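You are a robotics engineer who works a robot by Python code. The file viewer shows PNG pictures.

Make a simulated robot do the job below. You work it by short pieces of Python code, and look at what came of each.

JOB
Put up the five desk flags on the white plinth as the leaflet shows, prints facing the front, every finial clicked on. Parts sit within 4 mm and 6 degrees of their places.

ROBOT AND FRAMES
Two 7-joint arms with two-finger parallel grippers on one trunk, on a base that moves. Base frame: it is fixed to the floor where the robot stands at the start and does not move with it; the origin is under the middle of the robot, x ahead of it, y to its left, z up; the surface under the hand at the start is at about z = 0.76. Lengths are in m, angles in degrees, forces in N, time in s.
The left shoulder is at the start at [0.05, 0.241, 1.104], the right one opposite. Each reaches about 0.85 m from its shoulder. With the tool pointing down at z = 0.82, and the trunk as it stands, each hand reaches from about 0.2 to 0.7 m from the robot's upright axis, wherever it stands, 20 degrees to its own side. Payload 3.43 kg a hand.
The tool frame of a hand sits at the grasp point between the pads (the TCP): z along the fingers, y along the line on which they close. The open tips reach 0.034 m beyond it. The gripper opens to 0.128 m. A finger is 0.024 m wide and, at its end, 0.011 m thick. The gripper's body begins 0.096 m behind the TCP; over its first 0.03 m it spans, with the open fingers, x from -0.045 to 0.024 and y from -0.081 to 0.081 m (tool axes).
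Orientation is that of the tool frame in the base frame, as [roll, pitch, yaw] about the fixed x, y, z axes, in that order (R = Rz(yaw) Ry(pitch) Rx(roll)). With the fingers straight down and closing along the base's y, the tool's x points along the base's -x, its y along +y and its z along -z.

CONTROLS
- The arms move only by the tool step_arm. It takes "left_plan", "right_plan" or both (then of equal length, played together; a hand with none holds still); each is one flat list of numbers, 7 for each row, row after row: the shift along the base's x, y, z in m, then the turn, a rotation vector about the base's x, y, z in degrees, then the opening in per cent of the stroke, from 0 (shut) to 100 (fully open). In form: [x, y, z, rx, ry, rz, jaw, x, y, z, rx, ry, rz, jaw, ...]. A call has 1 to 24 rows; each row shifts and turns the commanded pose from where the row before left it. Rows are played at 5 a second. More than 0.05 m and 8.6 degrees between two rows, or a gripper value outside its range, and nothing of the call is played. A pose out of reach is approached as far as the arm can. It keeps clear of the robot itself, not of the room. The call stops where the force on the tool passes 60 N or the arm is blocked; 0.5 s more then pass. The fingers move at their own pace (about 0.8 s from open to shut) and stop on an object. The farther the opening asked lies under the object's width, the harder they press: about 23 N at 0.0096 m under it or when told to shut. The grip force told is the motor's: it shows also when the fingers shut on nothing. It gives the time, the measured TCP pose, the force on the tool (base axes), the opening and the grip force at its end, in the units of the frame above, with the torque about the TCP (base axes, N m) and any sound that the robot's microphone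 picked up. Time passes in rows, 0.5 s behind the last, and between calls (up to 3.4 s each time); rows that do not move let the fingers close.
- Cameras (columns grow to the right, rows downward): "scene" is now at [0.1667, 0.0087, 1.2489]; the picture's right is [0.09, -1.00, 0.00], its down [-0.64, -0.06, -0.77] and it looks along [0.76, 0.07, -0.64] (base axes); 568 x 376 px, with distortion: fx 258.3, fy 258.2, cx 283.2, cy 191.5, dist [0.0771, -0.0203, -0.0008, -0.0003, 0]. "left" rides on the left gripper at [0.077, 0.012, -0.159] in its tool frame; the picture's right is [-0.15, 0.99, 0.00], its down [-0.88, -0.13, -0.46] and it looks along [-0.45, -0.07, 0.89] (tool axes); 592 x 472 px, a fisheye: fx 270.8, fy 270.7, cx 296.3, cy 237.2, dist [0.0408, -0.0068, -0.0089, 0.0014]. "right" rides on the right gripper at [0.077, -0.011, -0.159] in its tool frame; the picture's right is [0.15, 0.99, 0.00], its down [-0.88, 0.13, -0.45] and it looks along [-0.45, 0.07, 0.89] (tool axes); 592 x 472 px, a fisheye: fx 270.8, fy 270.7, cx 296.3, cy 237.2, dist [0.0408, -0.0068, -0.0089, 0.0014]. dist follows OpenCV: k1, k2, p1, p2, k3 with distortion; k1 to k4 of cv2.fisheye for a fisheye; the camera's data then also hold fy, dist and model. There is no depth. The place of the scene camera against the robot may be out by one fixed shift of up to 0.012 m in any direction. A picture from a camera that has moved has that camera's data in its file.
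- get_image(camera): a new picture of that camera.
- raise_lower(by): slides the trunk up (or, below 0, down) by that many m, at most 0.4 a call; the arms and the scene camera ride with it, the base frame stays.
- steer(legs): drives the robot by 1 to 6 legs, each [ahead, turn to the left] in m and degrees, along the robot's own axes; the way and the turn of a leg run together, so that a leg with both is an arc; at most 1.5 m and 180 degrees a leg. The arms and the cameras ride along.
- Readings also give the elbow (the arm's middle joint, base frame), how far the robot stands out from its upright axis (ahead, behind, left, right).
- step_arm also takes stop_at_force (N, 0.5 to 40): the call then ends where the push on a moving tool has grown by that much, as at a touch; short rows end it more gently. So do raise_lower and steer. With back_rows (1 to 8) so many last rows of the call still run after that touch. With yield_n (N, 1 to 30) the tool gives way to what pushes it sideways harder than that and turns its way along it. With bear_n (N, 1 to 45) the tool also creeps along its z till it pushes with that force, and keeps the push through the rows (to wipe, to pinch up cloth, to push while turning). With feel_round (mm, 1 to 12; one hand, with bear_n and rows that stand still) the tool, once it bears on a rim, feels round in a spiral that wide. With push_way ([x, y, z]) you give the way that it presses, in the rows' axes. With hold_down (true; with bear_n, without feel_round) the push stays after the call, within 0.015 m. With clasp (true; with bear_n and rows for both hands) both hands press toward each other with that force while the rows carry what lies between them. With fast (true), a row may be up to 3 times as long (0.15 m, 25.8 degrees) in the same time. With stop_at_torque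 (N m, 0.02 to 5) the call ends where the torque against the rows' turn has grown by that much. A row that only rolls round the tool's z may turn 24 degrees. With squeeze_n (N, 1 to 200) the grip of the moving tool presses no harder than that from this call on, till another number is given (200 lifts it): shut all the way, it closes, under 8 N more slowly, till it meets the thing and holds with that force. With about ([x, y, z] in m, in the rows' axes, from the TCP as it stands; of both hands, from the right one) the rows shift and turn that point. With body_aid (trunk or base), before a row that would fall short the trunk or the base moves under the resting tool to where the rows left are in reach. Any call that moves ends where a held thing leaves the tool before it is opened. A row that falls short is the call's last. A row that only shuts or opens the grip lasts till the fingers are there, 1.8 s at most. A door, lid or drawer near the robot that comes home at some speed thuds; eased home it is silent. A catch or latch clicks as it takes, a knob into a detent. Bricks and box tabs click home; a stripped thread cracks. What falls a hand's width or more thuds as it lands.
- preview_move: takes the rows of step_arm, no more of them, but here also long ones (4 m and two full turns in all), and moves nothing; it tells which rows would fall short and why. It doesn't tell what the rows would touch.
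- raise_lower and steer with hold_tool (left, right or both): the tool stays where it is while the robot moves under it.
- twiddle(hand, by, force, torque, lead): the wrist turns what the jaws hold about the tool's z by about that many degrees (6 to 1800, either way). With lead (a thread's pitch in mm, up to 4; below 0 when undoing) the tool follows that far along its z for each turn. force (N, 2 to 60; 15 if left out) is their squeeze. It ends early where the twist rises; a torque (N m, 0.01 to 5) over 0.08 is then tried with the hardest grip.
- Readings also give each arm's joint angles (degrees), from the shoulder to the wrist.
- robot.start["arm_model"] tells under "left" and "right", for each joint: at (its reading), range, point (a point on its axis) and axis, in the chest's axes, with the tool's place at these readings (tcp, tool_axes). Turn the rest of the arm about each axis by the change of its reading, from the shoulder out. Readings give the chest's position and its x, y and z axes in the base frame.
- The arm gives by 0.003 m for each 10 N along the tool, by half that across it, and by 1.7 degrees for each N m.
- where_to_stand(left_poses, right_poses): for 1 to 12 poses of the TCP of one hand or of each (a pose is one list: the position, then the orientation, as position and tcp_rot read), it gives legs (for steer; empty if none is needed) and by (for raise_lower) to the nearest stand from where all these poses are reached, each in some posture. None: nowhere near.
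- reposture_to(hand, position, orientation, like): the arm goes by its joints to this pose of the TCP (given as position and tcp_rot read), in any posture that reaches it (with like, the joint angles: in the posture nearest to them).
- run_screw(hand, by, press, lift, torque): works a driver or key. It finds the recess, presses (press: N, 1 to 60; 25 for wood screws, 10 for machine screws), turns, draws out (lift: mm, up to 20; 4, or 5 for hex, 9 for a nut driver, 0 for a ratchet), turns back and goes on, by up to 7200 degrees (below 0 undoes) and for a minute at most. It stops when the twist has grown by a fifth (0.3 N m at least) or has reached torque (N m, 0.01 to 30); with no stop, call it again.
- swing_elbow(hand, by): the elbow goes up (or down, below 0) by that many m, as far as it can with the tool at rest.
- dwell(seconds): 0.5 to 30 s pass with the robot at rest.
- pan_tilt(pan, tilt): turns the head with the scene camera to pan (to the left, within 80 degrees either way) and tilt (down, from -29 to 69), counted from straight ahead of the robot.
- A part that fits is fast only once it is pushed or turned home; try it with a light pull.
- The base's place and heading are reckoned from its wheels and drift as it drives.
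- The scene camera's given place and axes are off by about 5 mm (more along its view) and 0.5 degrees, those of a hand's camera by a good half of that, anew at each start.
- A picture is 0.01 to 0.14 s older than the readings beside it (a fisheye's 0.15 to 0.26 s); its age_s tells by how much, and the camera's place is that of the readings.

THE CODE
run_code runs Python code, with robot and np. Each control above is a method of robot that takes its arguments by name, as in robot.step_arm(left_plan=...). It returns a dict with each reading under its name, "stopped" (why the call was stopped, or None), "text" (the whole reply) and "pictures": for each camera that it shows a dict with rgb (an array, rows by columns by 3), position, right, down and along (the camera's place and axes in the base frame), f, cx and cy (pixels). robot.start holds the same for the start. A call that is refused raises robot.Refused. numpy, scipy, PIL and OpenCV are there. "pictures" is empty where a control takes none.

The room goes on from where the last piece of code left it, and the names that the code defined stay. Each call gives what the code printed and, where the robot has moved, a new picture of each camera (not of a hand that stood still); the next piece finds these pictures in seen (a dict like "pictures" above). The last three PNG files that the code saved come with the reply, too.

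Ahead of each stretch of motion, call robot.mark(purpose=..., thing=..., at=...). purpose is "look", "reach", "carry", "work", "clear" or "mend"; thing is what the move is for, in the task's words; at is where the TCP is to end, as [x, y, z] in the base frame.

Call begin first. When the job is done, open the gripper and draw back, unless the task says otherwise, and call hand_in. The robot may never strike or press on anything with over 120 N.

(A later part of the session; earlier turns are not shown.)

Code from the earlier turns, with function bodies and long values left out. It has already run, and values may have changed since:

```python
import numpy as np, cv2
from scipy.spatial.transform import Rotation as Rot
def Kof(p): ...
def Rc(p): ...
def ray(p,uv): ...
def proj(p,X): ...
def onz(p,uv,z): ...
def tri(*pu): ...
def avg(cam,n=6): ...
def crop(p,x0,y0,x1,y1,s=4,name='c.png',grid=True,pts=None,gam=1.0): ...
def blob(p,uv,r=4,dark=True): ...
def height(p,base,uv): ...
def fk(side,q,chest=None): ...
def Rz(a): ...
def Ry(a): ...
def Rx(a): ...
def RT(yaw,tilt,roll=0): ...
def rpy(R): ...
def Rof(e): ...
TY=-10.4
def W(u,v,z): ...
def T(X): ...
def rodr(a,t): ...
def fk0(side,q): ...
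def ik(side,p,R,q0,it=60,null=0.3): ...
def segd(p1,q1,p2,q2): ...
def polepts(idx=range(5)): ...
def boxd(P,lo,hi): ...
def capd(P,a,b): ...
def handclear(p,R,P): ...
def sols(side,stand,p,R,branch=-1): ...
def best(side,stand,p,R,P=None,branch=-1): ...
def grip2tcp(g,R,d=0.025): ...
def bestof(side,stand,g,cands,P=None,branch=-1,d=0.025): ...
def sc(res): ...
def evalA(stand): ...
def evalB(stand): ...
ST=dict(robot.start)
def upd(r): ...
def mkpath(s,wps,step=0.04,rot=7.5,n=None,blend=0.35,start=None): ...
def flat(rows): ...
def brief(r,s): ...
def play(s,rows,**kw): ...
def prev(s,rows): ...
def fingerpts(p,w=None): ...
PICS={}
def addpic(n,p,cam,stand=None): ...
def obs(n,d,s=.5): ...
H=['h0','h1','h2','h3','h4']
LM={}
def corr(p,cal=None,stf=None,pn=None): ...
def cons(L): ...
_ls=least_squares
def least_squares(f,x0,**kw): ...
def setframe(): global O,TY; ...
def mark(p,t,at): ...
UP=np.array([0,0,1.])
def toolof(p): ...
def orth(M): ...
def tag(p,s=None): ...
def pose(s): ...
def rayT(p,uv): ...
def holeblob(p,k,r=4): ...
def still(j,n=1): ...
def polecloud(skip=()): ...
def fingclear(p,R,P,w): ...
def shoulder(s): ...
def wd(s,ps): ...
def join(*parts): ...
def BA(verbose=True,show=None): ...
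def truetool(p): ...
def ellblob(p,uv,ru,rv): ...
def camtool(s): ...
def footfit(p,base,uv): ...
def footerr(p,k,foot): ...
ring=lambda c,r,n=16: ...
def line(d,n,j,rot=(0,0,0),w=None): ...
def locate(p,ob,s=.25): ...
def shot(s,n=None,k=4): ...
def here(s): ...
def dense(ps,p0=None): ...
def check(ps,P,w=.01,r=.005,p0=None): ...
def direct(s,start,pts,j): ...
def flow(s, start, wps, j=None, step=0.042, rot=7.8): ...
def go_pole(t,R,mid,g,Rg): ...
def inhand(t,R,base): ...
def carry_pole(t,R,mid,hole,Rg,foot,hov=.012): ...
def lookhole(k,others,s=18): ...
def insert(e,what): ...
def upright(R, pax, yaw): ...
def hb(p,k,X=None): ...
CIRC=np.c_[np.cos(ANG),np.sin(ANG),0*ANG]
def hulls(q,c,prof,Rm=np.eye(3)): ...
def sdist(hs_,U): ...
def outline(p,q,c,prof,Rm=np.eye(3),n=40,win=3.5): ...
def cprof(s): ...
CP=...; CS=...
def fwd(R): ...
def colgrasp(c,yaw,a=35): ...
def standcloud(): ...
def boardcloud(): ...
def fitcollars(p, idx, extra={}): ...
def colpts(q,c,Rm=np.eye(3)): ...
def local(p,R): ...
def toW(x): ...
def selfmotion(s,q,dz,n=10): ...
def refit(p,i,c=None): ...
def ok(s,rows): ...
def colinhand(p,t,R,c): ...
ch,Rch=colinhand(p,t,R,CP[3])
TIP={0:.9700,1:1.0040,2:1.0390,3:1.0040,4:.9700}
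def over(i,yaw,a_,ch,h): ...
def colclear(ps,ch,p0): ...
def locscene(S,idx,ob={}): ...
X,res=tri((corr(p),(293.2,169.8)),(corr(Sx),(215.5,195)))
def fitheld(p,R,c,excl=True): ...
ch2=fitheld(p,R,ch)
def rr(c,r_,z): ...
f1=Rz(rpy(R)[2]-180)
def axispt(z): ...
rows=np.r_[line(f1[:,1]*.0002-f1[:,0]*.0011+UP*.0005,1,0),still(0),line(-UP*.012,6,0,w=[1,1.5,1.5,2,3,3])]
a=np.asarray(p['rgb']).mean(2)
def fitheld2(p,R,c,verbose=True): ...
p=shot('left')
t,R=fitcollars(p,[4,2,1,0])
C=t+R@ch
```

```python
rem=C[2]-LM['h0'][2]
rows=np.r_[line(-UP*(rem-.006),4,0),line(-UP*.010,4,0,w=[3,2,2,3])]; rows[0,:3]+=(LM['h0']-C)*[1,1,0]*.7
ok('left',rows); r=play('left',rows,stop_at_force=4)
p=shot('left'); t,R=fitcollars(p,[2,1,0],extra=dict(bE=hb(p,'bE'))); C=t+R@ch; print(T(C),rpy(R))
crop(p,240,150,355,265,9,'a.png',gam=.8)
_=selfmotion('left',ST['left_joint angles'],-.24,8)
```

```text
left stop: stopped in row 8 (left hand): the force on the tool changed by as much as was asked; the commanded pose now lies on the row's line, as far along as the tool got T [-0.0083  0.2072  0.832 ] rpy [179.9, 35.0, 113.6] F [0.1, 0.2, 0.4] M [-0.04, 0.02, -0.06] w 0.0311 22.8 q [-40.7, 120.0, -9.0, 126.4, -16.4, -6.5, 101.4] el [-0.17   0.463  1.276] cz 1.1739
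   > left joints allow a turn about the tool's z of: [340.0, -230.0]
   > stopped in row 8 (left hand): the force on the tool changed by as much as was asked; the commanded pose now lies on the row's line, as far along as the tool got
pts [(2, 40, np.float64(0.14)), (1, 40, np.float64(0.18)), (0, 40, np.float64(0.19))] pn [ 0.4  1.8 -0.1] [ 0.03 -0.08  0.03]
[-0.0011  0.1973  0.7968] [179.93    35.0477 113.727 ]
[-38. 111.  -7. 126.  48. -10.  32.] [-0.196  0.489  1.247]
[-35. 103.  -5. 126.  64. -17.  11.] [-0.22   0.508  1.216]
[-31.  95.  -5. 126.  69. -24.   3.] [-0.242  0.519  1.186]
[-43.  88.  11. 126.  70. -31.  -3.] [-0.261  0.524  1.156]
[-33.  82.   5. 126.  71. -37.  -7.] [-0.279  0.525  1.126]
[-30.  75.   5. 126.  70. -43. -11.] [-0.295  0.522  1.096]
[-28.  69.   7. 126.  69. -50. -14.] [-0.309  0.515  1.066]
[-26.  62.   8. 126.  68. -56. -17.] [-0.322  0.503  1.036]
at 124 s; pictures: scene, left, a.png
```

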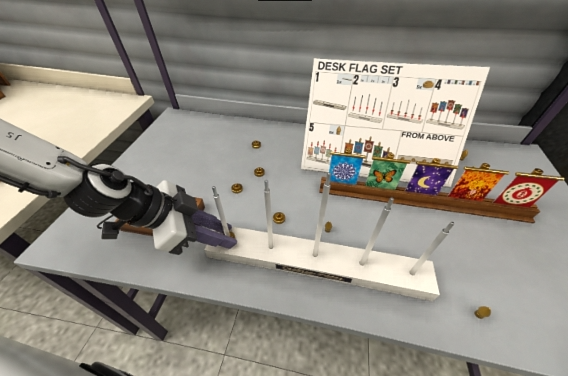

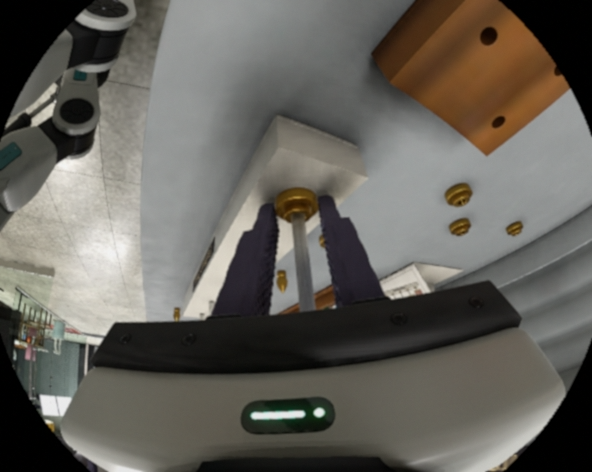

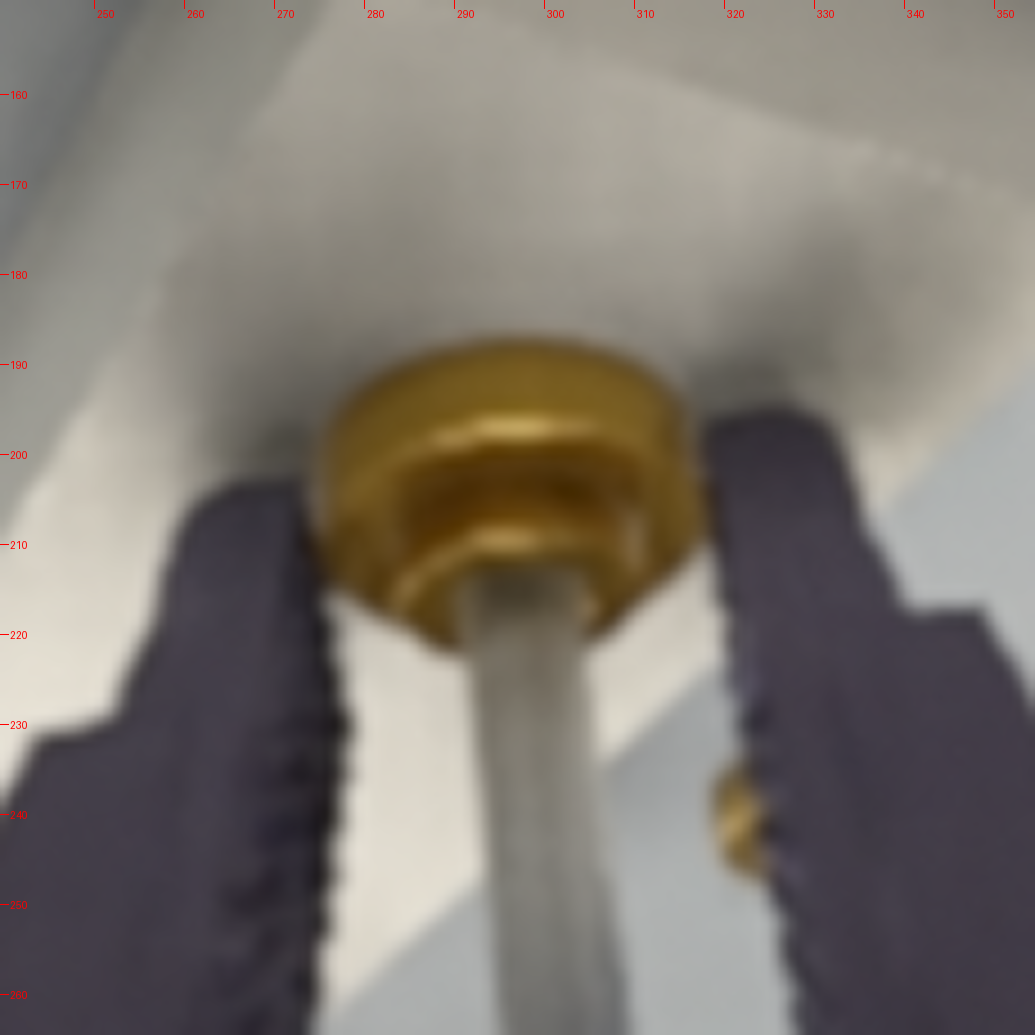

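```python
REF=p; chS,RmS,tiltS=fitheld2(p,R,ch2); chT=(LM['h0']-t)@R; print(chS,chT,(R@(chT-chS))@Rz(rpy(R)[2]-180)*1000)
f0=fwd(R)
rows=np.r_[line(UP*.001,1,40),direct('left',(t,R),[(t+UP*.012-f0*.008,R),(t+UP*.025-f0*.035,R),(t+UP*.03-f0*.05,R)],40)[0]]
ok('left',rows); mark('clear','collar',t+UP*.03-f0*.05); r=play('left',rows)
mark('mend','collar (elbow posture for the next one)',t+UP*.03-f0*.05)
r=upd(robot.swing_elbow(hand='left',by=-0.2)); brief(r,'left')
```

```text
L44 shift [ 0.54 -0.05] near side up by -3.3 42 0.24
[0.0097 0.0006 0.0368] [0.0096 0.0007 0.0372] [ 0.2981  0.1201 -0.2644]
left stop: None T [-0.0355  0.2473  0.8613] rpy [179.9, 35.2, 113.6] F [0.4, -0.1, 0.0] M [-0.04, -0.01, 0.01] w 0.051 0.1 q [-13.8, 118.2, -34.5, 130.8, -19.2, 0.9, 98.1] el [-0.231  0.484  1.3  ] cz 1.174
   > left joints allow a turn about the tool's z of: [330.0, -170.0]
left stop: None T [-0.0356  0.2476  0.861 ] rpy [179.9, 35.0, 113.6] F [0.7, 0.6, 0.3] M [0.03, 0.01, 0.0] w 0.051 0.1 q [48.9, 102.9, -81.8, 130.8, -93.7, 26.1, 161.9] el [-0.309  0.532  1.205] cz 1.1741
   > left hand out of reach, approached as far as the arm can: row 1
at 128 s; pictures: scene, left
```

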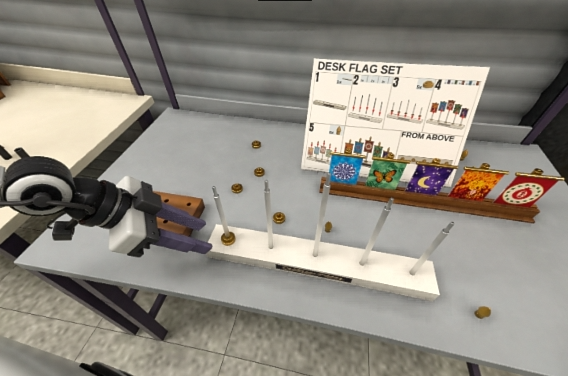

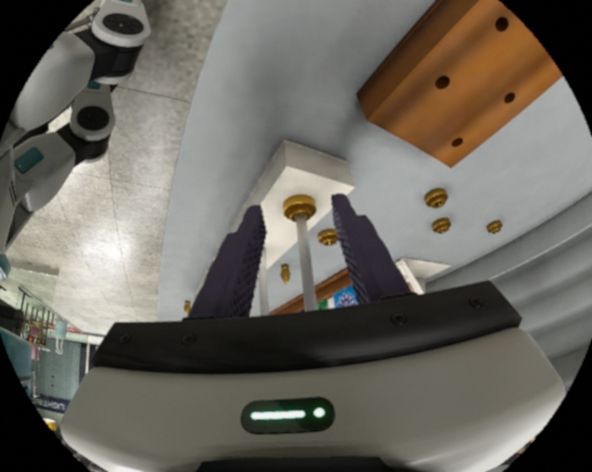

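```python
def tablecloud(): return np.array([W(u,v,.761) for u in np.arange(-.12,.5,.02) for v in np.arange(-.1,.62,.02)])
def jpath(s,q0,q1,n=24):
    out=[]
    for q in np.linspace(q0,q1,n):
        t_,R_,pts,_=fk0(s,q); Rs=Rz(ST['robot x, y, heading'][2]); out.append((toW(t_),Rs@R_,toW(pts[3]),toW(pts[5])))
    return out
def ikel(s,p_,R_,q0,zel):
    pl,Rl=local(p_,R_); zl=zel-ST['chest position'][2]
    def f(x):
        t_,Rr,pts,_=fk0(s,x); return np.r_[(t_-pl)*100,Rot.from_matrix(Rr@Rl.T).as_rotvec()*30,(pts[3][2]-zl)*10,(x-q0)*.001]
    s_=_ls(f,np.array(q0,float)); return s_.x,np.linalg.norm(s_.fun[:6])
q0=np.array(ST['left_joint angles'])
g,Rg=colgrasp(CP[2],-55)
for off,zel in(((0,0,.06),1.12),((-.03,.05,.10),1.12),((-.06,.10,.12),1.12),((-.06,.10,.12),1.16)):
    P1=g+Rz(TY)@np.array(off); q1,er=ikel('left',P1,Rg,[55,55,-70,80,105,-50,-30],zel)
    J=jpath('left',q0,q1); print(off,q1.round(),round(er,4))
    check([(a,b) for a,b,_,_ in J],polecloud(),w=.05); check([(a,b) for a,b,_,_ in J],standcloud(),w=.05,r=0)
    print(np.array([T(a) for a,b,_,_ in J[::3]]).round(3).T)
```

```text
(0, 0, 0.06) [ 61.  70. -75.  84. 103. -47. -38.] 0.0
hand clear 0.026 at 7.0, finger clear -0.005 at 2.8, rows 24
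hand clear 0.110 at 7.8, finger clear 0.037 at 0.0, rows 24
[[-0.036  0.017  0.085  0.152  0.201  0.223  0.218  0.196]
 [ 0.248  0.216  0.216  0.245  0.287  0.321  0.324  0.291]
 [ 0.863  0.897  0.932  0.952  0.946  0.917  0.879  0.855]]
(-0.03, 0.05, 0.1) [ 37.  78. -43.  90. 103. -57. -41.] 0.0004
hand clear 0.037 at 6.5, finger clear -0.005 at 2.5, rows 24
hand clear 0.129 at 5.8, finger clear 0.037 at 0.0, rows 24
[[-0.036  0.023  0.095  0.162  0.207  0.221  0.205  0.172]
 [ 0.248  0.217  0.222  0.262  0.318  0.363  0.373  0.34 ]
 [ 0.863  0.908  0.957  0.988  0.989  0.96   0.918  0.892]]
(-0.06, 0.1, 0.12) [ 176.  100. -178.   92.  105.  -63.  -47.] 0.0029
hand clear 0.065 at 5.2, finger clear -0.005 at 1.8, rows 24
hand clear 0.130 at 5.8, finger clear 0.038 at 0.0, rows 24
[[-0.036  0.027  0.098  0.155  0.184  0.184  0.165  0.137]
 [ 0.248  0.236  0.268  0.335  0.405  0.448  0.443  0.396]
 [ 0.863  0.915  0.966  0.993  0.984  0.948  0.909  0.898]]
(-0.06, 0.1, 0.12) [  9.  88. -19.  92. 115. -55. -50.] 0.008
hand clear 0.050 at 6.2, finger clear -0.005 at 2.5, rows 24
hand clear 0.134 at 0.0, finger clear 0.038 at 0.0, rows 24
[[-0.036  0.019  0.089  0.153  0.191  0.197  0.174  0.139]
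 [ 0.248  0.225  0.237  0.285  0.348  0.4    0.415  0.386]
 [ 0.863  0.907  0.954  0.983  0.983  0.957  0.921  0.905]]
at 128 s; pictures: none, as the robot has not moved
```

```python
t,R=here('left')
S_=W(.02,.345,.90); RS=RT(TY-55,35)
rows,ps=mkpath('left',[(S_,RS,40)],start=(t,R),step=.04); ok('left',rows); check(ps,polecloud(),w=.05,p0=(t,R))
q0p,er=ikel('left',S_,RS,q0,1.20); print(q0p.round(),er)
for ci,yaw in((2,-55),(1,-40)):
  g,Rg=colgrasp(CP[ci],yaw)
  for off,zel in(((0,0,.06),1.12),((-.01,.015,.07),1.13)):
    P1=g+Rz(TY)@np.array(off); q1,er=ikel('left',P1,Rg,[55,55,-70,80,105,-50,-30],zel)
    J=jpath('left',q0p,q1); print(ci,off,q1.round(),round(er,4))
    check([(a,b) for a,b,_,_ in J],np.r_[polecloud(),boardcloud()],w=.05)
    print(np.array([T(a) for a,b,_,_ in J[::3]]).round(3).T)
```

```text
hand clear 0.078 at 0.0, finger clear 0.036 at 0.0, rows 5
[ 66. 105. -87. 112. -63.  43. 129.] 0.0003595706991089673
2 (0, 0, 0.06) [ 61.  70. -75.  84. 103. -47. -38.] 0.0
hand clear 0.090 at 22.8, finger clear 0.079 at 2.2, rows 24
[[0.02  0.084 0.148 0.203 0.241 0.255 0.243 0.208]
 [0.345 0.302 0.294 0.313 0.34  0.355 0.342 0.296]
 [0.9   0.948 0.991 1.011 1.    0.96  0.908 0.868]]
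2 (-0.01, 0.015, 0.07) [ 63.  74. -76.  87. 105. -48. -40.] 0.0001
hand clear 0.091 at 22.8, finger clear 0.080 at 1.8, rows 24
[[0.02  0.082 0.145 0.199 0.235 0.247 0.233 0.198]
 [0.345 0.303 0.297 0.319 0.349 0.367 0.355 0.31 ]
 [0.9   0.949 0.993 1.014 1.003 0.964 0.914 0.876]]
1 (0, 0, 0.06) [ 73.  57. -86.  74.  91. -43. -13.] 0.0002
hand clear 0.100 at 5.0, finger clear 0.079 at 2.2, rows 24
[[0.02  0.088 0.157 0.219 0.267 0.295 0.298 0.278]
 [0.345 0.298 0.282 0.287 0.301 0.307 0.291 0.247]
 [0.9   0.941 0.979 0.999 0.993 0.962 0.917 0.875]]
1 (-0.01, 0.015, 0.07) [ 75.  60. -89.  77.  93. -43. -13.] 0.0002
hand clear 0.101 at 5.0, finger clear 0.078 at 2.2, rows 24
[[0.02  0.086 0.153 0.213 0.259 0.285 0.288 0.267]
 [0.345 0.299 0.283 0.291 0.307 0.314 0.301 0.26 ]
 [0.9   0.942 0.981 1.002 0.997 0.967 0.923 0.883]]
at 128 s; pictures: scene
```

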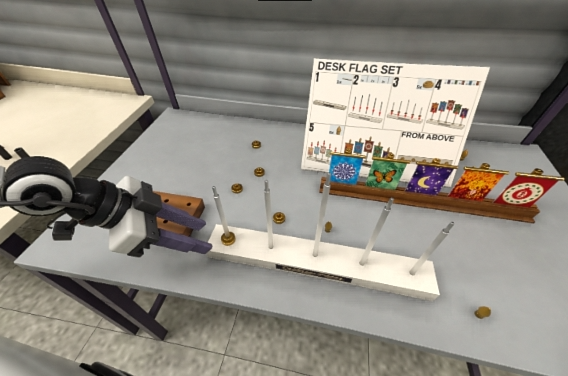

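```python
g,Rg=colgrasp(CP[2],-55); P1=g+UP*.06
mark('reach','collar',g); r=play('left',rows)
q0=np.array(ST['left_joint angles']); q1,er=ikel('left',P1,Rg,[55,55,-70,80,105,-50,-30],1.10); print(q1.round(),er)
J=jpath('left',q0,q1); c=check([(a,b) for a,b,_,_ in J],np.r_[polecloud(),boardcloud(),standcloud()],w=.05)
assert c>.04 and er<.01
r=upd(robot.reposture_to(hand='left',position=[float(x) for x in P1],orientation=[float(x) for x in rpy(Rg)],like=[float(x) for x in q1])); brief(r,'left')
p=shot('left'); t,R=fitcollars(p,[2,1,0,4]); print((g-t)@Rz(rpy(R)[2]-180)*1000,rpy(R),rpy(Rg))
```

```text
left stop: None T [0.0207 0.3446 0.9021] rpy [-179.9, 35.2, 113.6] F [0.1, -0.1, 0.5] M [-0.06, 0.01, -0.05] w 0.051 0.0 q [58.2, 105.3, -80.1, 111.4, -60.2, 41.6, 127.0] el [-0.321  0.533  1.208] cz 1.1741
   > left joints allow a turn about the tool's z of: [300.0, -50.0]
[ 51.  69. -60.  84.  98. -52. -37.] 9.027001933373827e-05
hand clear 0.090 at 22.8, finger clear 0.071 at 0.0, rows 24
left stop: None T [0.1788 0.2501 0.8585] rpy [179.8, 34.6, 113.6] F [0.4, 0.2, -0.6] M [0.01, 0.01, 0.0] w 0.051 0.1 q [48.9, 68.1, -57.4, 84.5, 96.3, -52.8, -36.5] el [-0.175  0.478  1.096] cz 1.1743
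pts [(2, 35, np.float64(0.23)), (1, 28, np.float64(0.23)), (0, 40, np.float64(0.2)), (4, 37, np.float64(0.38))] pn [ 1.1  0.5 -0.1] [0.1  0.02 0.04]
[ -0.6098   0.8488 -60.8599] [179.9559  34.6355 113.8733] [180.      35.     113.6871]
at 134 s; pictures: scene, left
```

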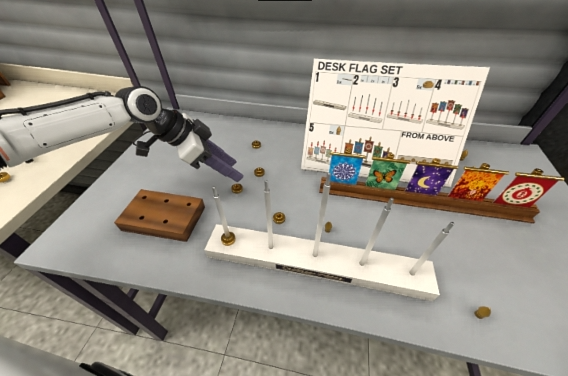

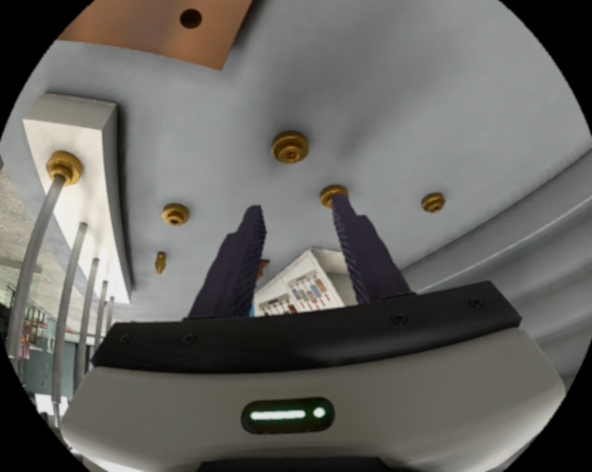

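```python
def down_to(g,Rg,t,R,idx):
    h=t[2]-g[2]; pts=[(g+UP*z,Rg) for z in(.045,.024,.010,.003,0) if z<h-.004]
    rows,ps=direct('left',(t,R),pts,40); rows=np.r_[rows,still(40)]; ok('left',rows)
    r=play('left',rows)
    p=shot('left'); t,R=fitcollars(p,idx); er=(g-t)@Rz(rpy(R)[2]-180); print(er*1000,rpy(R),rpy(Rg))
    crop(p,240,150,360,260,8,'a.png',pts=colpts(corr(p),CP[idx[0]]),gam=.7)
    return p,t,R,er
p,t,R,er=down_to(g,Rg,t,R,[2,1,0,4])
```

```text
left stop: None T [0.1772 0.2501 0.7962] rpy [-179.8, 35.2, 113.8] F [-0.4, 0.0, 0.8] M [-0.01, -0.04, -0.01] w 0.051 0.0 q [43.1, 63.8, -57.9, 78.4, 97.3, -46.8, -42.7] el [-0.172  0.463  1.066] cz 1.1743
   > left joints allow a turn about the tool's z of: [130.0, -210.0]
pts [(2, 23, np.float64(0.21)), (1, 16, np.float64(0.19)), (0, 40, np.float64(0.15)), (4, 38, np.float64(0.31))] pn [-0.1  0.1 -0.7] [-0.07  0.   -0.06]
[-0.9299  0.9938  0.6987] [-179.7192   35.1658  114.0877] [180.      35.     113.6871]
at 135 s; pictures: scene, left, a.png
```

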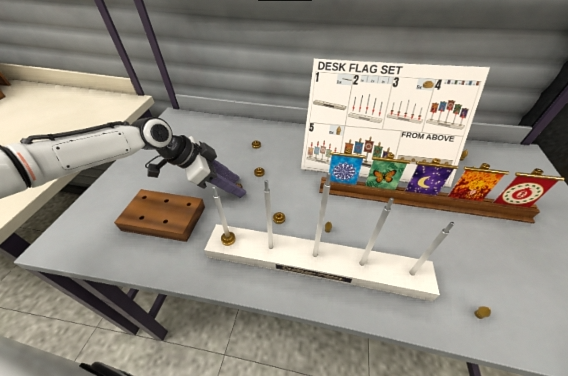

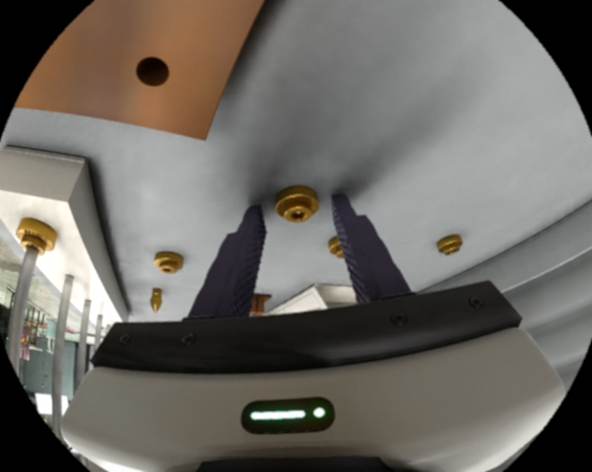

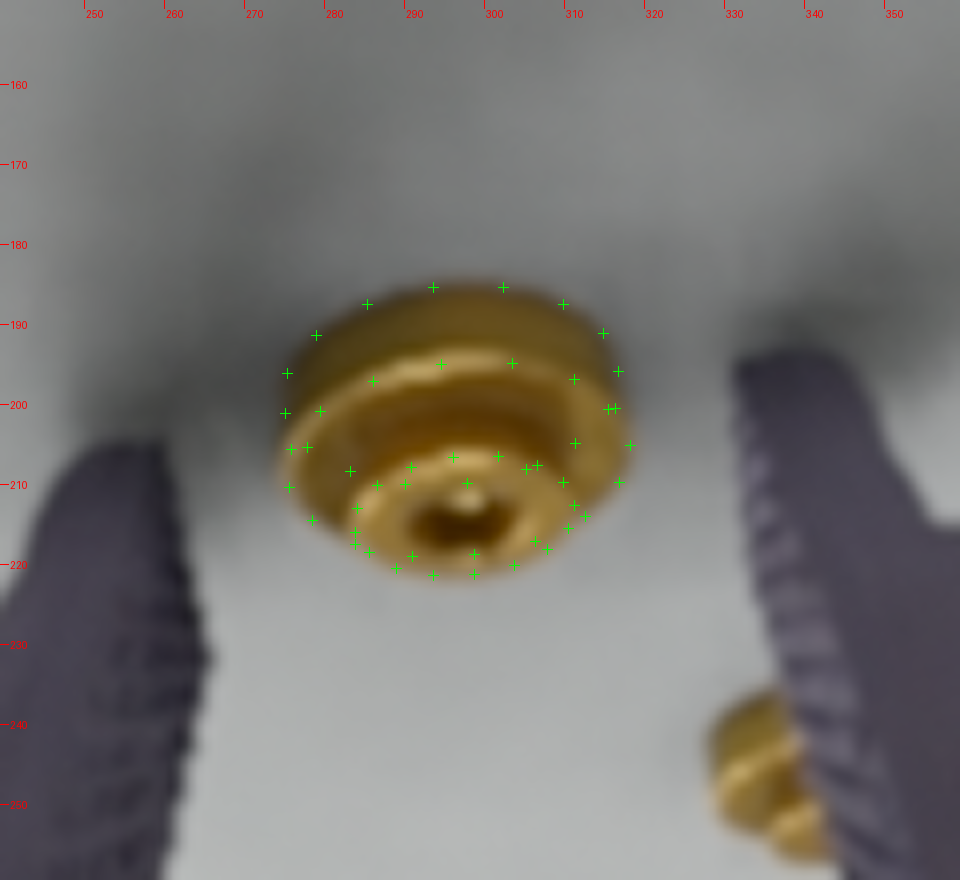

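```python
def track(s,ps,q=None):
    q=np.array(ST[s+'_joint angles'],float) if q is None else np.array(q,float); out=[]
    for p_,R_ in dense(ps,here(s))[0]:
        q,e_,m=ik(s,*local(p_,R_),q,it=4,null=0); pts=fk0(s,q)[2]; out.append((q,toW(pts[3]),toW(pts[5]),e_))
    return out
def armcheck(s,ps,P):
    tr=track(s,ps); sh=shoulder(s)
    cl=[min(capd(P,el,wr)-.05,capd(P,sh,el)-.055,np.linalg.norm(P-el,axis=1).min()-.068) for q,el,wr,e_ in tr]
    print('arm clear %.3f at %.1f'%(min(cl),np.argmin(cl)/4),'end q',tr[-1][0].round(),'elbow',T(tr[-1][1]).round(3)); return min(cl)
def carry_col(t,R,ch,i,yaw,a_,via):
    gh,Rh=over(i,yaw,a_,ch,.006)
    a=direct('left',(t,R),[(t+UP*.012,R),(t+UP*.04,R)],0)
    b=flow('left',a[1][-1],via+[(gh+UP*.016,Rh)],0,step=.044)
    c=direct('left',b[1][-1],[(gh+UP*.004,Rh),(gh,Rh),(gh,Rh)],0)
    return join(a,b,c)
def grabcol(er,R):
    f1=Rz(rpy(R)[2]-180); d=f1@np.array([er[0],er[1]*.6,min(0,er[2]+.0005)])
    mark('reach','collar',t+d); r=play('left',np.r_[line(d,1,32),still(0)])
    assert .029<ST['left_grip_width']<.033
    return t+d
t2=grabcol(er,R); ch=(CP[2]-t2)@R; ch[1]=.0007; AG=rpy(R)[1]; print(ch,AG)
rows,ps=carry_col(t2,R,ch,2,-10,AG,[(W(.16,.23,1.0),RT(TY-46,AG)),(W(.075,.10,1.115),RT(TY-24,AG))])
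ok('left',np.r_[rows,line(-UP*.25,5,0)]); c1=check(ps,polecloud(),w=.031,p0=(t2,R)); print(wd('left',ps),colclear(ps,ch,(t2,R)))
armcheck('left',ps,polecloud()); armcheck('left',ps+[(ps[-1][0]-UP*z,ps[-1][1]) for z in(.05,.1,.15,.2,.25)],polecloud())
```

```text
left stop: None T [0.1768 0.252  0.7965] rpy [-179.9, 35.2, 113.4] F [-0.1, -1.2, -1.1] M [0.01, -0.02, -0.01] w 0.0305 22.8 q [43.0, 63.9, -57.6, 78.0, 97.9, -47.1, -43.8] el [-0.172  0.463  1.066] cz 1.1743
   > left joints allow a turn about the tool's z of: [120.0, -220.0]
[0.0113 0.0007 0.0355] 35.16578465205304
hand clear 0.073 at 3.8, finger clear 0.012 at 14.8, rows 16
[0.493 0.484 0.462 0.443 0.427 0.405 0.379 0.354 0.338 0.325 0.311 0.302 0.304 0.299 0.298 0.298] 0.00649999999999995
arm clear 0.144 at 0.0 end q [  88.   28.  -66.  129.   66. -114.   92.] elbow [-0.038  0.288  1.174]
arm clear 0.072 at 20.8 end q [ 63.  33. -96. 125.  25. -92.  98.] elbow [-0.072  0.315  1.05 ]
at 136 s; pictures: scene, left
```

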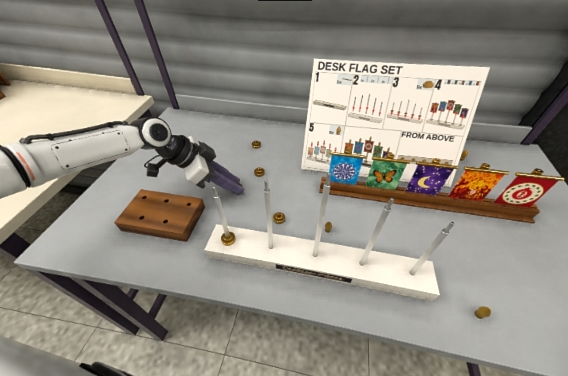

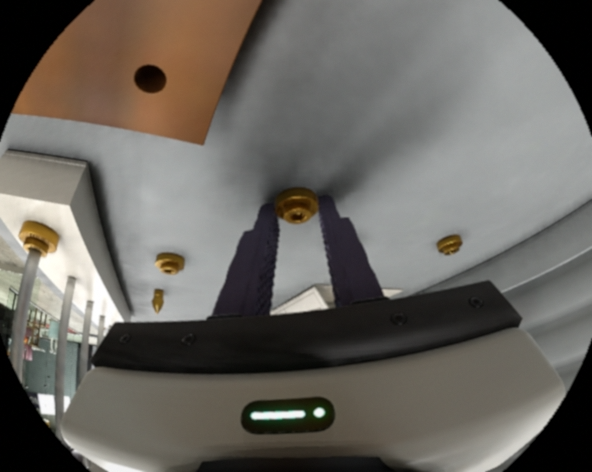

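```python
SP=avg('scene',8);tag(SP,'scene');addpic('S50',SP,'scene');locscene(SP,[4,1,0],dict(pFL=(203.6,249.6),pFR=(439.1,294.6),pBR=(432,261)))
pg=shot('left'); tg,Rg_=fitcollars(pg,[1,0,4]); ch=(CP[2]-tg)@Rg_; ch[1]=.0007; print(ch)
mark('carry','collar',ps[-1][0]); r=play('left',rows)
p=shot('left'); t,R=fitcollars(p,[4,1,0])
SH={i:LM[H[i]]*[1,1,0]+UP*(TIP[i]-.0231) for i in range(5)}
chf,Rm,tl=fitheld2(p,R,ch)
crop(p,265,145,325,235,12,'a.png',pts=proj(corr(p),ring(SH[2],.005,12)),gam=.8)
crop(SP,255,165,460,245,8,'b.png',pts=proj(corr(SP),list(SH.values())),gam=.8)
```

```text
scene pn [-0.3  0.   0. ] [ 0.05 -0.04 -0.04]
pts [(0, 40, np.float64(0.35)), (4, 37, np.float64(0.23))] pn [ 0.1  0.5 -1.5] [ 0.02  0.13 -0.04]
[0.0109 0.0007 0.036 ]
left stop: None T [-0.0108  0.0038  1.0817] rpy [-180.0, 35.4, 158.3] F [0.2, -0.6, -0.1] M [-0.01, -0.03, -0.01] w 0.0305 22.6 q [104.4, 32.9, -81.8, 129.6, 74.5, -100.1, 96.7] el [-0.054  0.312  1.24 ] cz 1.1745
   > left joints allow a turn about the tool's z of: [270.0, -80.0]
pts [(4, 40, np.float64(0.14)), (1, 39, np.float64(0.18)), (0, 40, np.float64(0.13))] pn [-0.2 -0.1 -0.4] [ 0.01 -0.01 -0.04]
L48 shift [ 0.84 -0.59] near side up by -4.3 31 0.22
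at 140 s; pictures: scene, left, a.png, b.png
```

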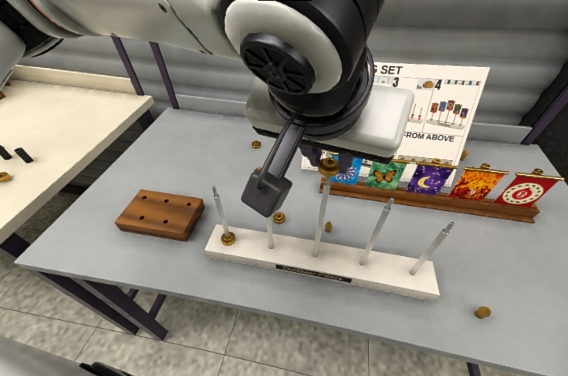

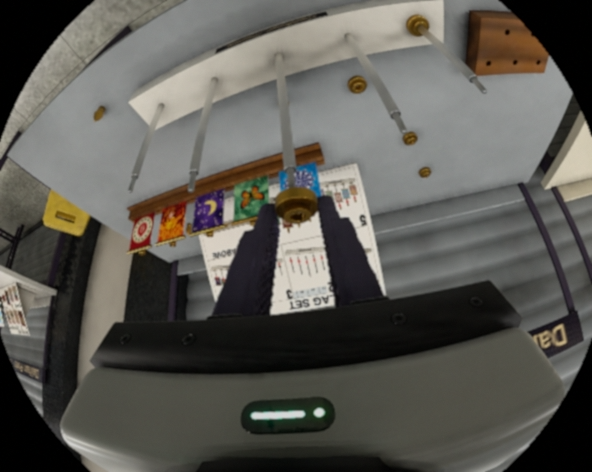

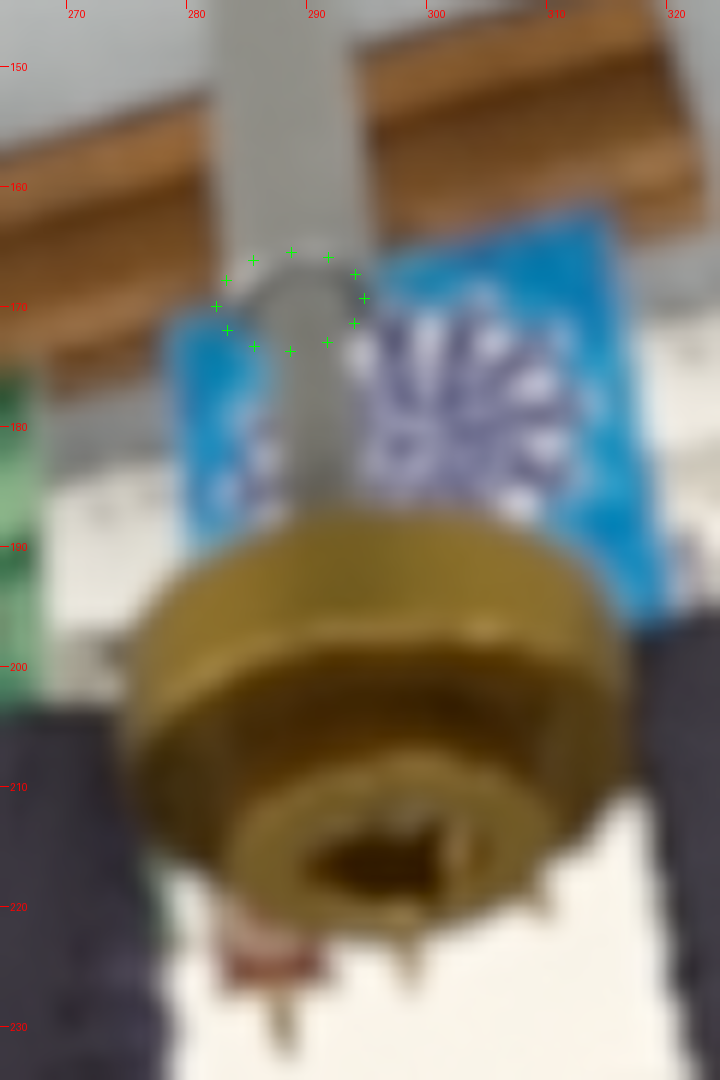

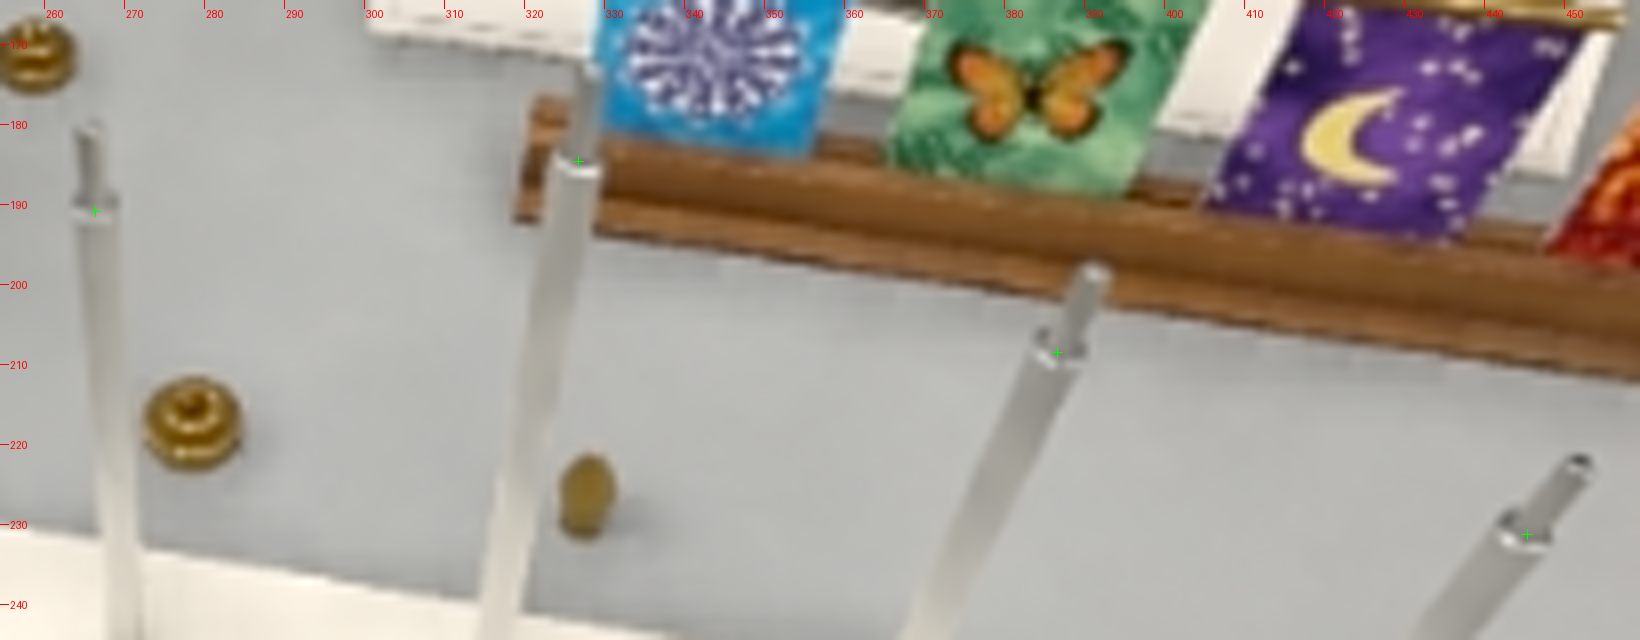

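```python
p=shot('left'); t,R=fitcollars(p,[4,1,0],extra={k:hb(p,k) for k in('bD','bE','bB')})
ch=chT.copy(); X=onz(corr(p),(289.6,169.6),SH[2][2]); C=t+R@ch; f1=Rz(rpy(R)[2]-180); print(T(X),T(C),(X-C)@f1*1000)
print(tri((corr(p),(289.6,169.6)),(corr(SP),(326.6,183.6))), T(onz(corr(SP),(326.6,183.6),SH[2][2])), T(onz(corr(PICS['S40']),(215.5,195),SH[0][2])))
def thread(d,h):
    rows=np.r_[line(-UP*(h-.023+.001),3,0,w=[3,2,2]),line(-UP*.019,4,0,w=[3,6,6,4]),line(-UP*.013,6,0,w=[2,1.5,1.5,2,3,3])]; rows[0,:3]+=d*[1,1,0]
    ok('left',rows); return play('left',rows,stop_at_force=4)
mark('work','collar onto the pole',t-UP*.24)
r=thread(X-C,C[2]-X[2])
def shoulderlook(i,idx):
    p=shot('left'); t,R=fitcollars(p,idx); C=t+R@ch; print('collar',T(C),'over shoulder',round(C[2]-SH[i][2],4))
    ct=camtool('left'); crop(p,270,170,325,245,14,'a.png',pts=proj(ct,np.r_[ch+(CIRC[::2]*.005+[0,0,-.012])@R]),gam=.7)
    return p,t,R,C
p,t,R,C=shoulderlook(2,[4,1,0])
```

```text
pts [(4, 40, np.float64(0.13)), (1, 39, np.float64(0.17)), (0, 40, np.float64(0.11))] pn [-0.4 -0.2 -0.3] [-0.01 -0.01  0.02]
[0.0001 0.0007 1.0159] [0.0026 0.0026 1.046 ] [ -2.0782  -2.291  -30.093 ]
(array([0.5487, 0.0669, 1.0144]), [0.7, 0.7]) [0.0024 0.0005 1.0159] [0.0014 0.1968 0.9469]
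left stop: stopped in row 11 (left hand): the force on the tool changed by as much as was asked; the commanded pose now lies on the row's line, as far along as the tool got T [-0.0125  0.0007  1.0523] rpy [-179.9, 35.4, 158.3] F [-0.4, -0.1, 0.0] M [-0.01, -0.02, -0.01] w 0.0305 23.4 q [101.1, 32.4, -84.7, 131.3, 69.7, -98.9, 99.0] el [-0.05   0.307  1.228] cz 1.1744
   > left joints allow a turn about the tool's z of: [280.0, -80.0]
   > stopped in row 11 (left hand): the force on the tool changed by as much as was asked; the commanded pose now lies on the row's line, as far along as the tool got
pts [(4, 40, np.float64(0.13)), (1, 22, np.float64(0.3)), (0, 40, np.float64(0.13))] pn [0.2 0.1 0.3] [ 0.05 -0.06 -0.01]
collar [ 0.0009 -0.0004  1.0161] over shoulder 0.0002
at 143 s; pictures: scene, left, a.png
```

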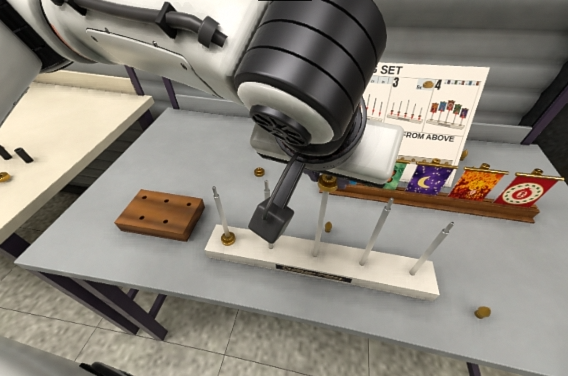

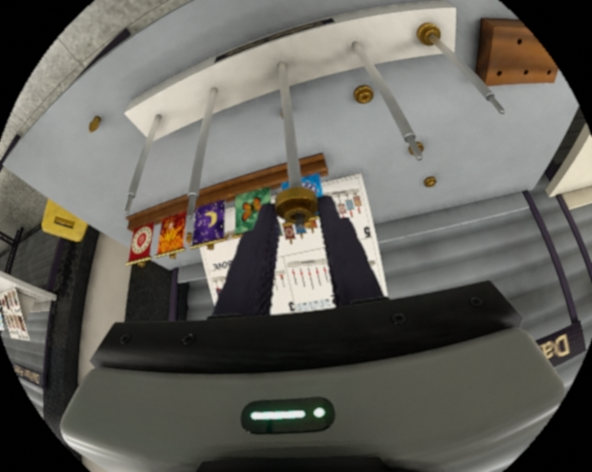

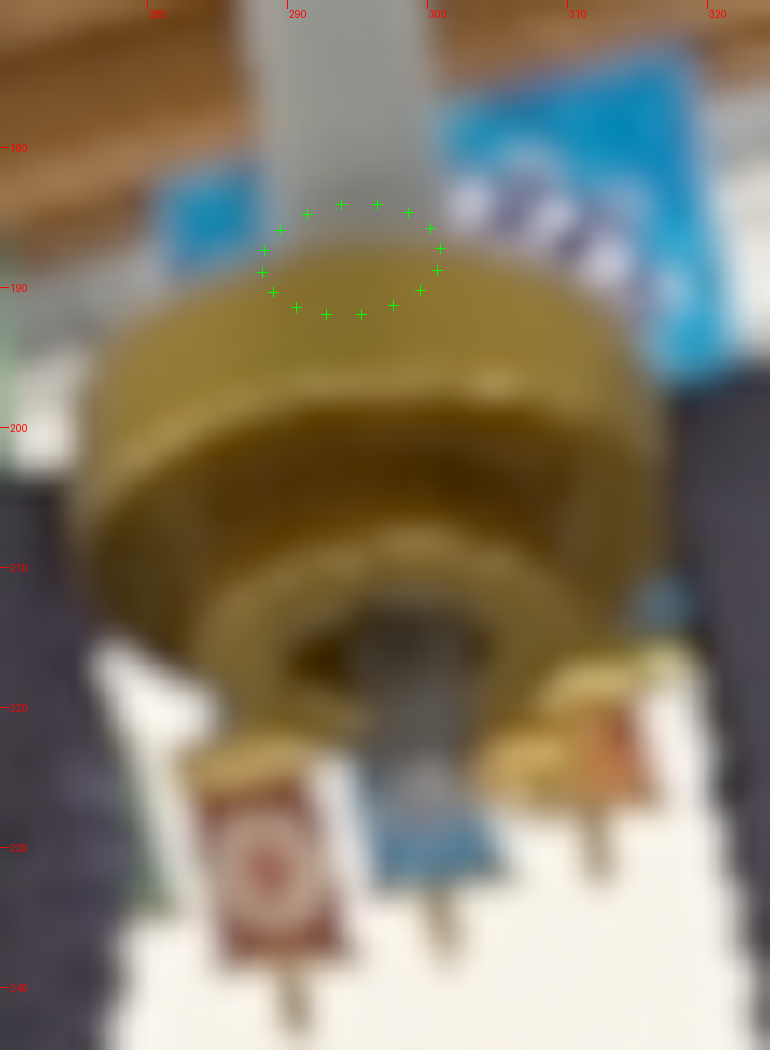

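```python
def peck(dfw,dlat,R):
    f1=Rz(rpy(R)[2]-180)
    rows=np.r_[line(f1[:,1]*dlat+f1[:,0]*dfw+UP*.0005,1,0),still(0),line(-UP*.014,6,0,w=[1,1.5,1.5,2,4,4])]
    return play('left',rows,stop_at_force=5)
r=peck(-.0007,.001,R)
p,t,R,C=shoulderlook(2,[4,1,0])
```

```text
left stop: stopped in row 6 (left hand): the force on the tool changed by as much as was asked; the commanded pose now lies on the row's line, as far along as the tool got T [-0.0124  0.0027  1.0515] rpy [180.0, 35.6, 158.3] F [0.3, 0.2, 1.4] M [0.01, -0.03, -0.01] w 0.0303 23.2 q [101.1, 32.7, -84.8, 131.8, 69.3, -99.0, 99.2] el [-0.049  0.308  1.229] cz 1.1744
   > left joints allow a turn about the tool's z of: [280.0, -80.0]
   > stopped in row 6 (left hand): the force on the tool changed by as much as was asked; the commanded pose now lies on the row's line, as far along as the tool got
pts [(4, 40, np.float64(0.16)), (1, 16, np.float64(0.21)), (0, 40, np.float64(0.19))] pn [ 0.3  0.1 -0.2] [ 0.08 -0.07 -0.05]
collar [0.0013 0.001  1.0159] over shoulder 0.0
at 144 s; pictures: scene, a.png
```

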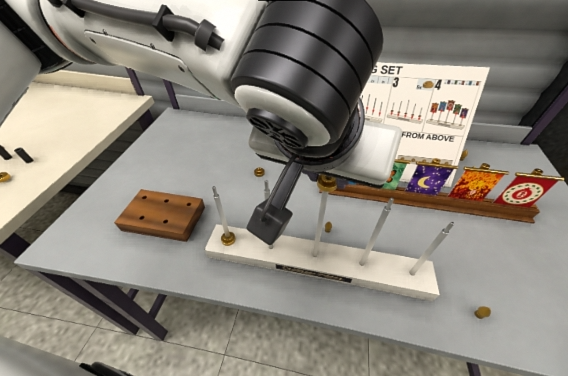

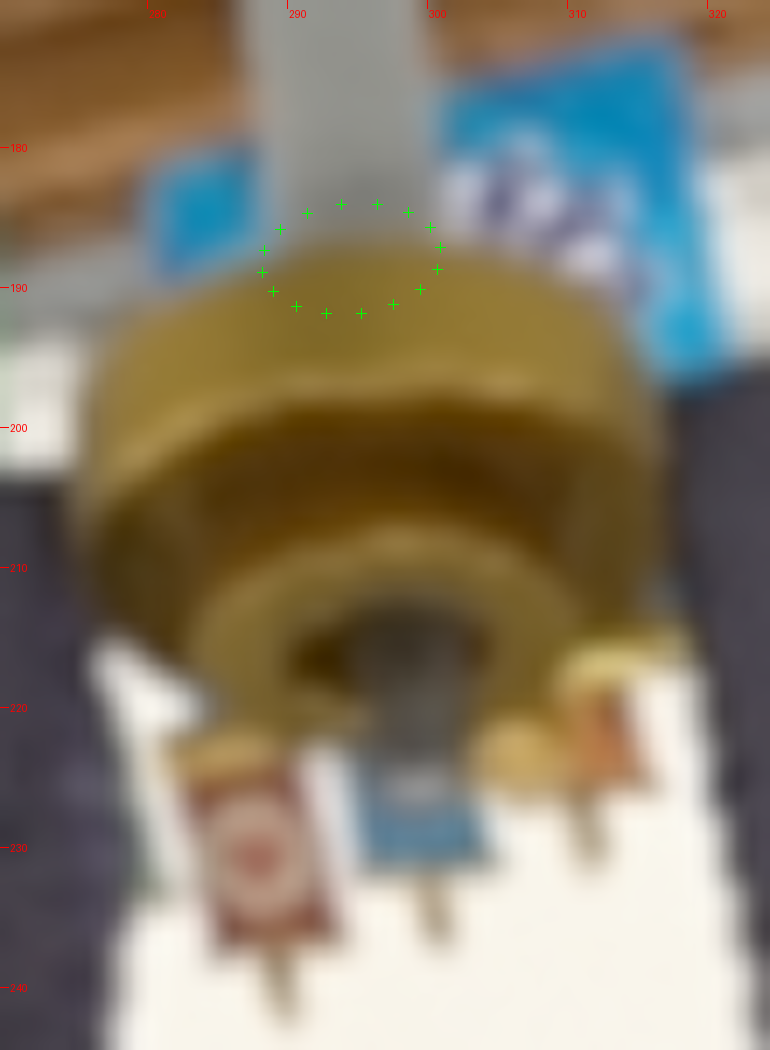

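```python
r=play('left',np.r_[line(UP*.002,1,0),line(f1[:,1]*.0002-f1[:,0]*.0012,1,0),still(0)])
p,t,R,C=shoulderlook(2,[4,0])
```

```text
left stop: None T [-0.0143  0.0035  1.0524] rpy [180.0, 35.6, 158.3] F [-0.1, -0.7, -0.4] M [-0.03, 0.0, 0.01] w 0.0303 23.4 q [101.2, 32.6, -84.5, 131.8, 69.7, -99.3, 99.3] el [-0.05   0.311  1.23 ] cz 1.1745
   > left joints allow a turn about the tool's z of: [280.0, -80.0]
pts [(4, 40, np.float64(0.19)), (0, 40, np.float64(0.2))] pn [-0.   0.6 -1.6] [-0.03  0.03 -0.11]
collar [-0.0001  0.001   1.0179] over shoulder 0.002
at 145 s; pictures: scene, a.png
```

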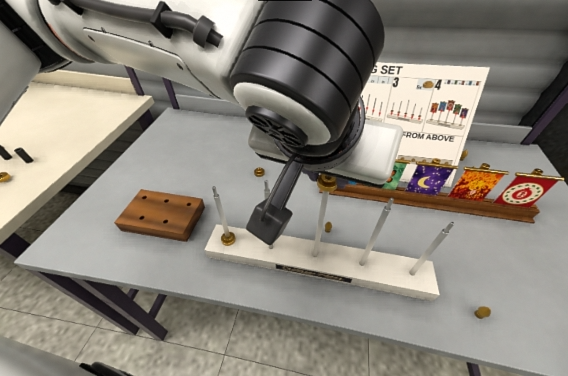

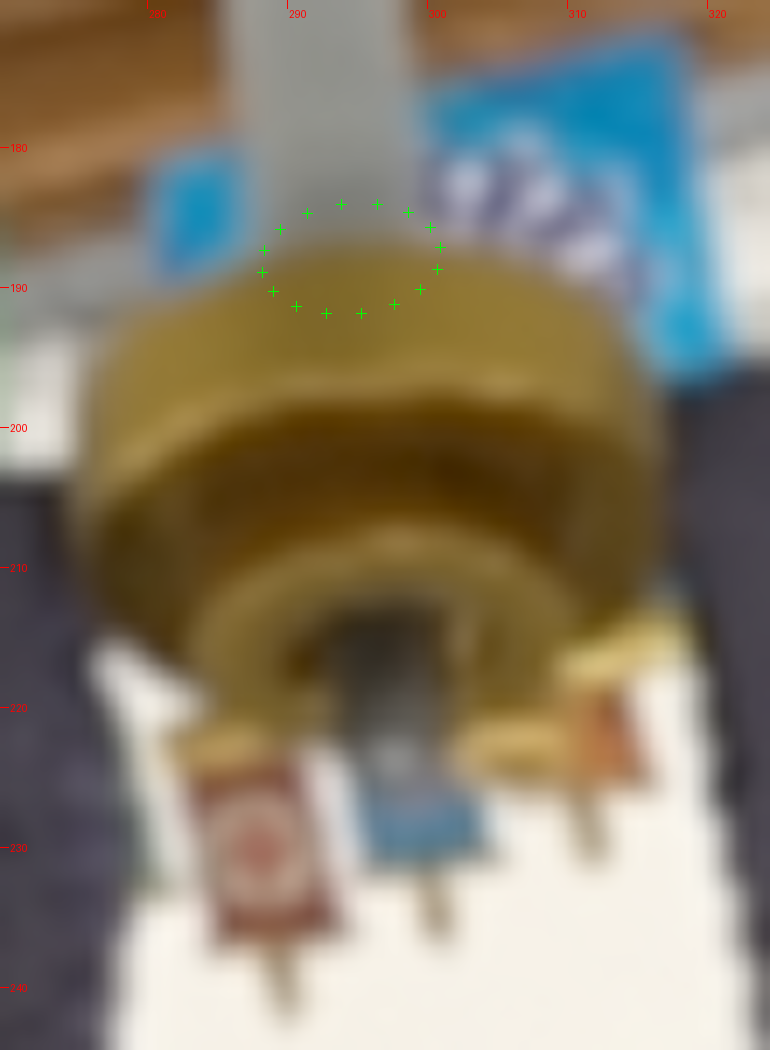

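```python
r=play('left',line(-UP*.016,7,0,w=[1.5,1.5,1.5,1.5,2,4,4]),stop_at_force=5)
if r['stopped']: r=play('left',still(0,2),bear_n=6,feel_round=2.5,push_way=[0,0,-1])
p,t,R,C=shoulderlook(2,[4,0])
```

```text
left stop: None T [-0.0144  0.0034  1.037 ] rpy [179.7, 35.3, 158.1] F [-0.5, 0.3, 3.5] M [0.03, 0.03, 0.02] w 0.0289 23.7 q [99.5, 32.8, -86.1, 132.4, 67.3, -98.6, 99.8] el [-0.047  0.309  1.217] cz 1.1746
   > left joints allow a turn about the tool's z of: [280.0, -80.0]
pts [(4, 40, np.float64(0.18)), (0, 40, np.float64(0.19))] pn [-0.2  0.1 -0.6] [ 0.09 -0.06 -0.05]
collar [-0.0003  0.002   1.0025] over shoulder -0.0134
at 147 s; pictures: scene, left, a.png
```

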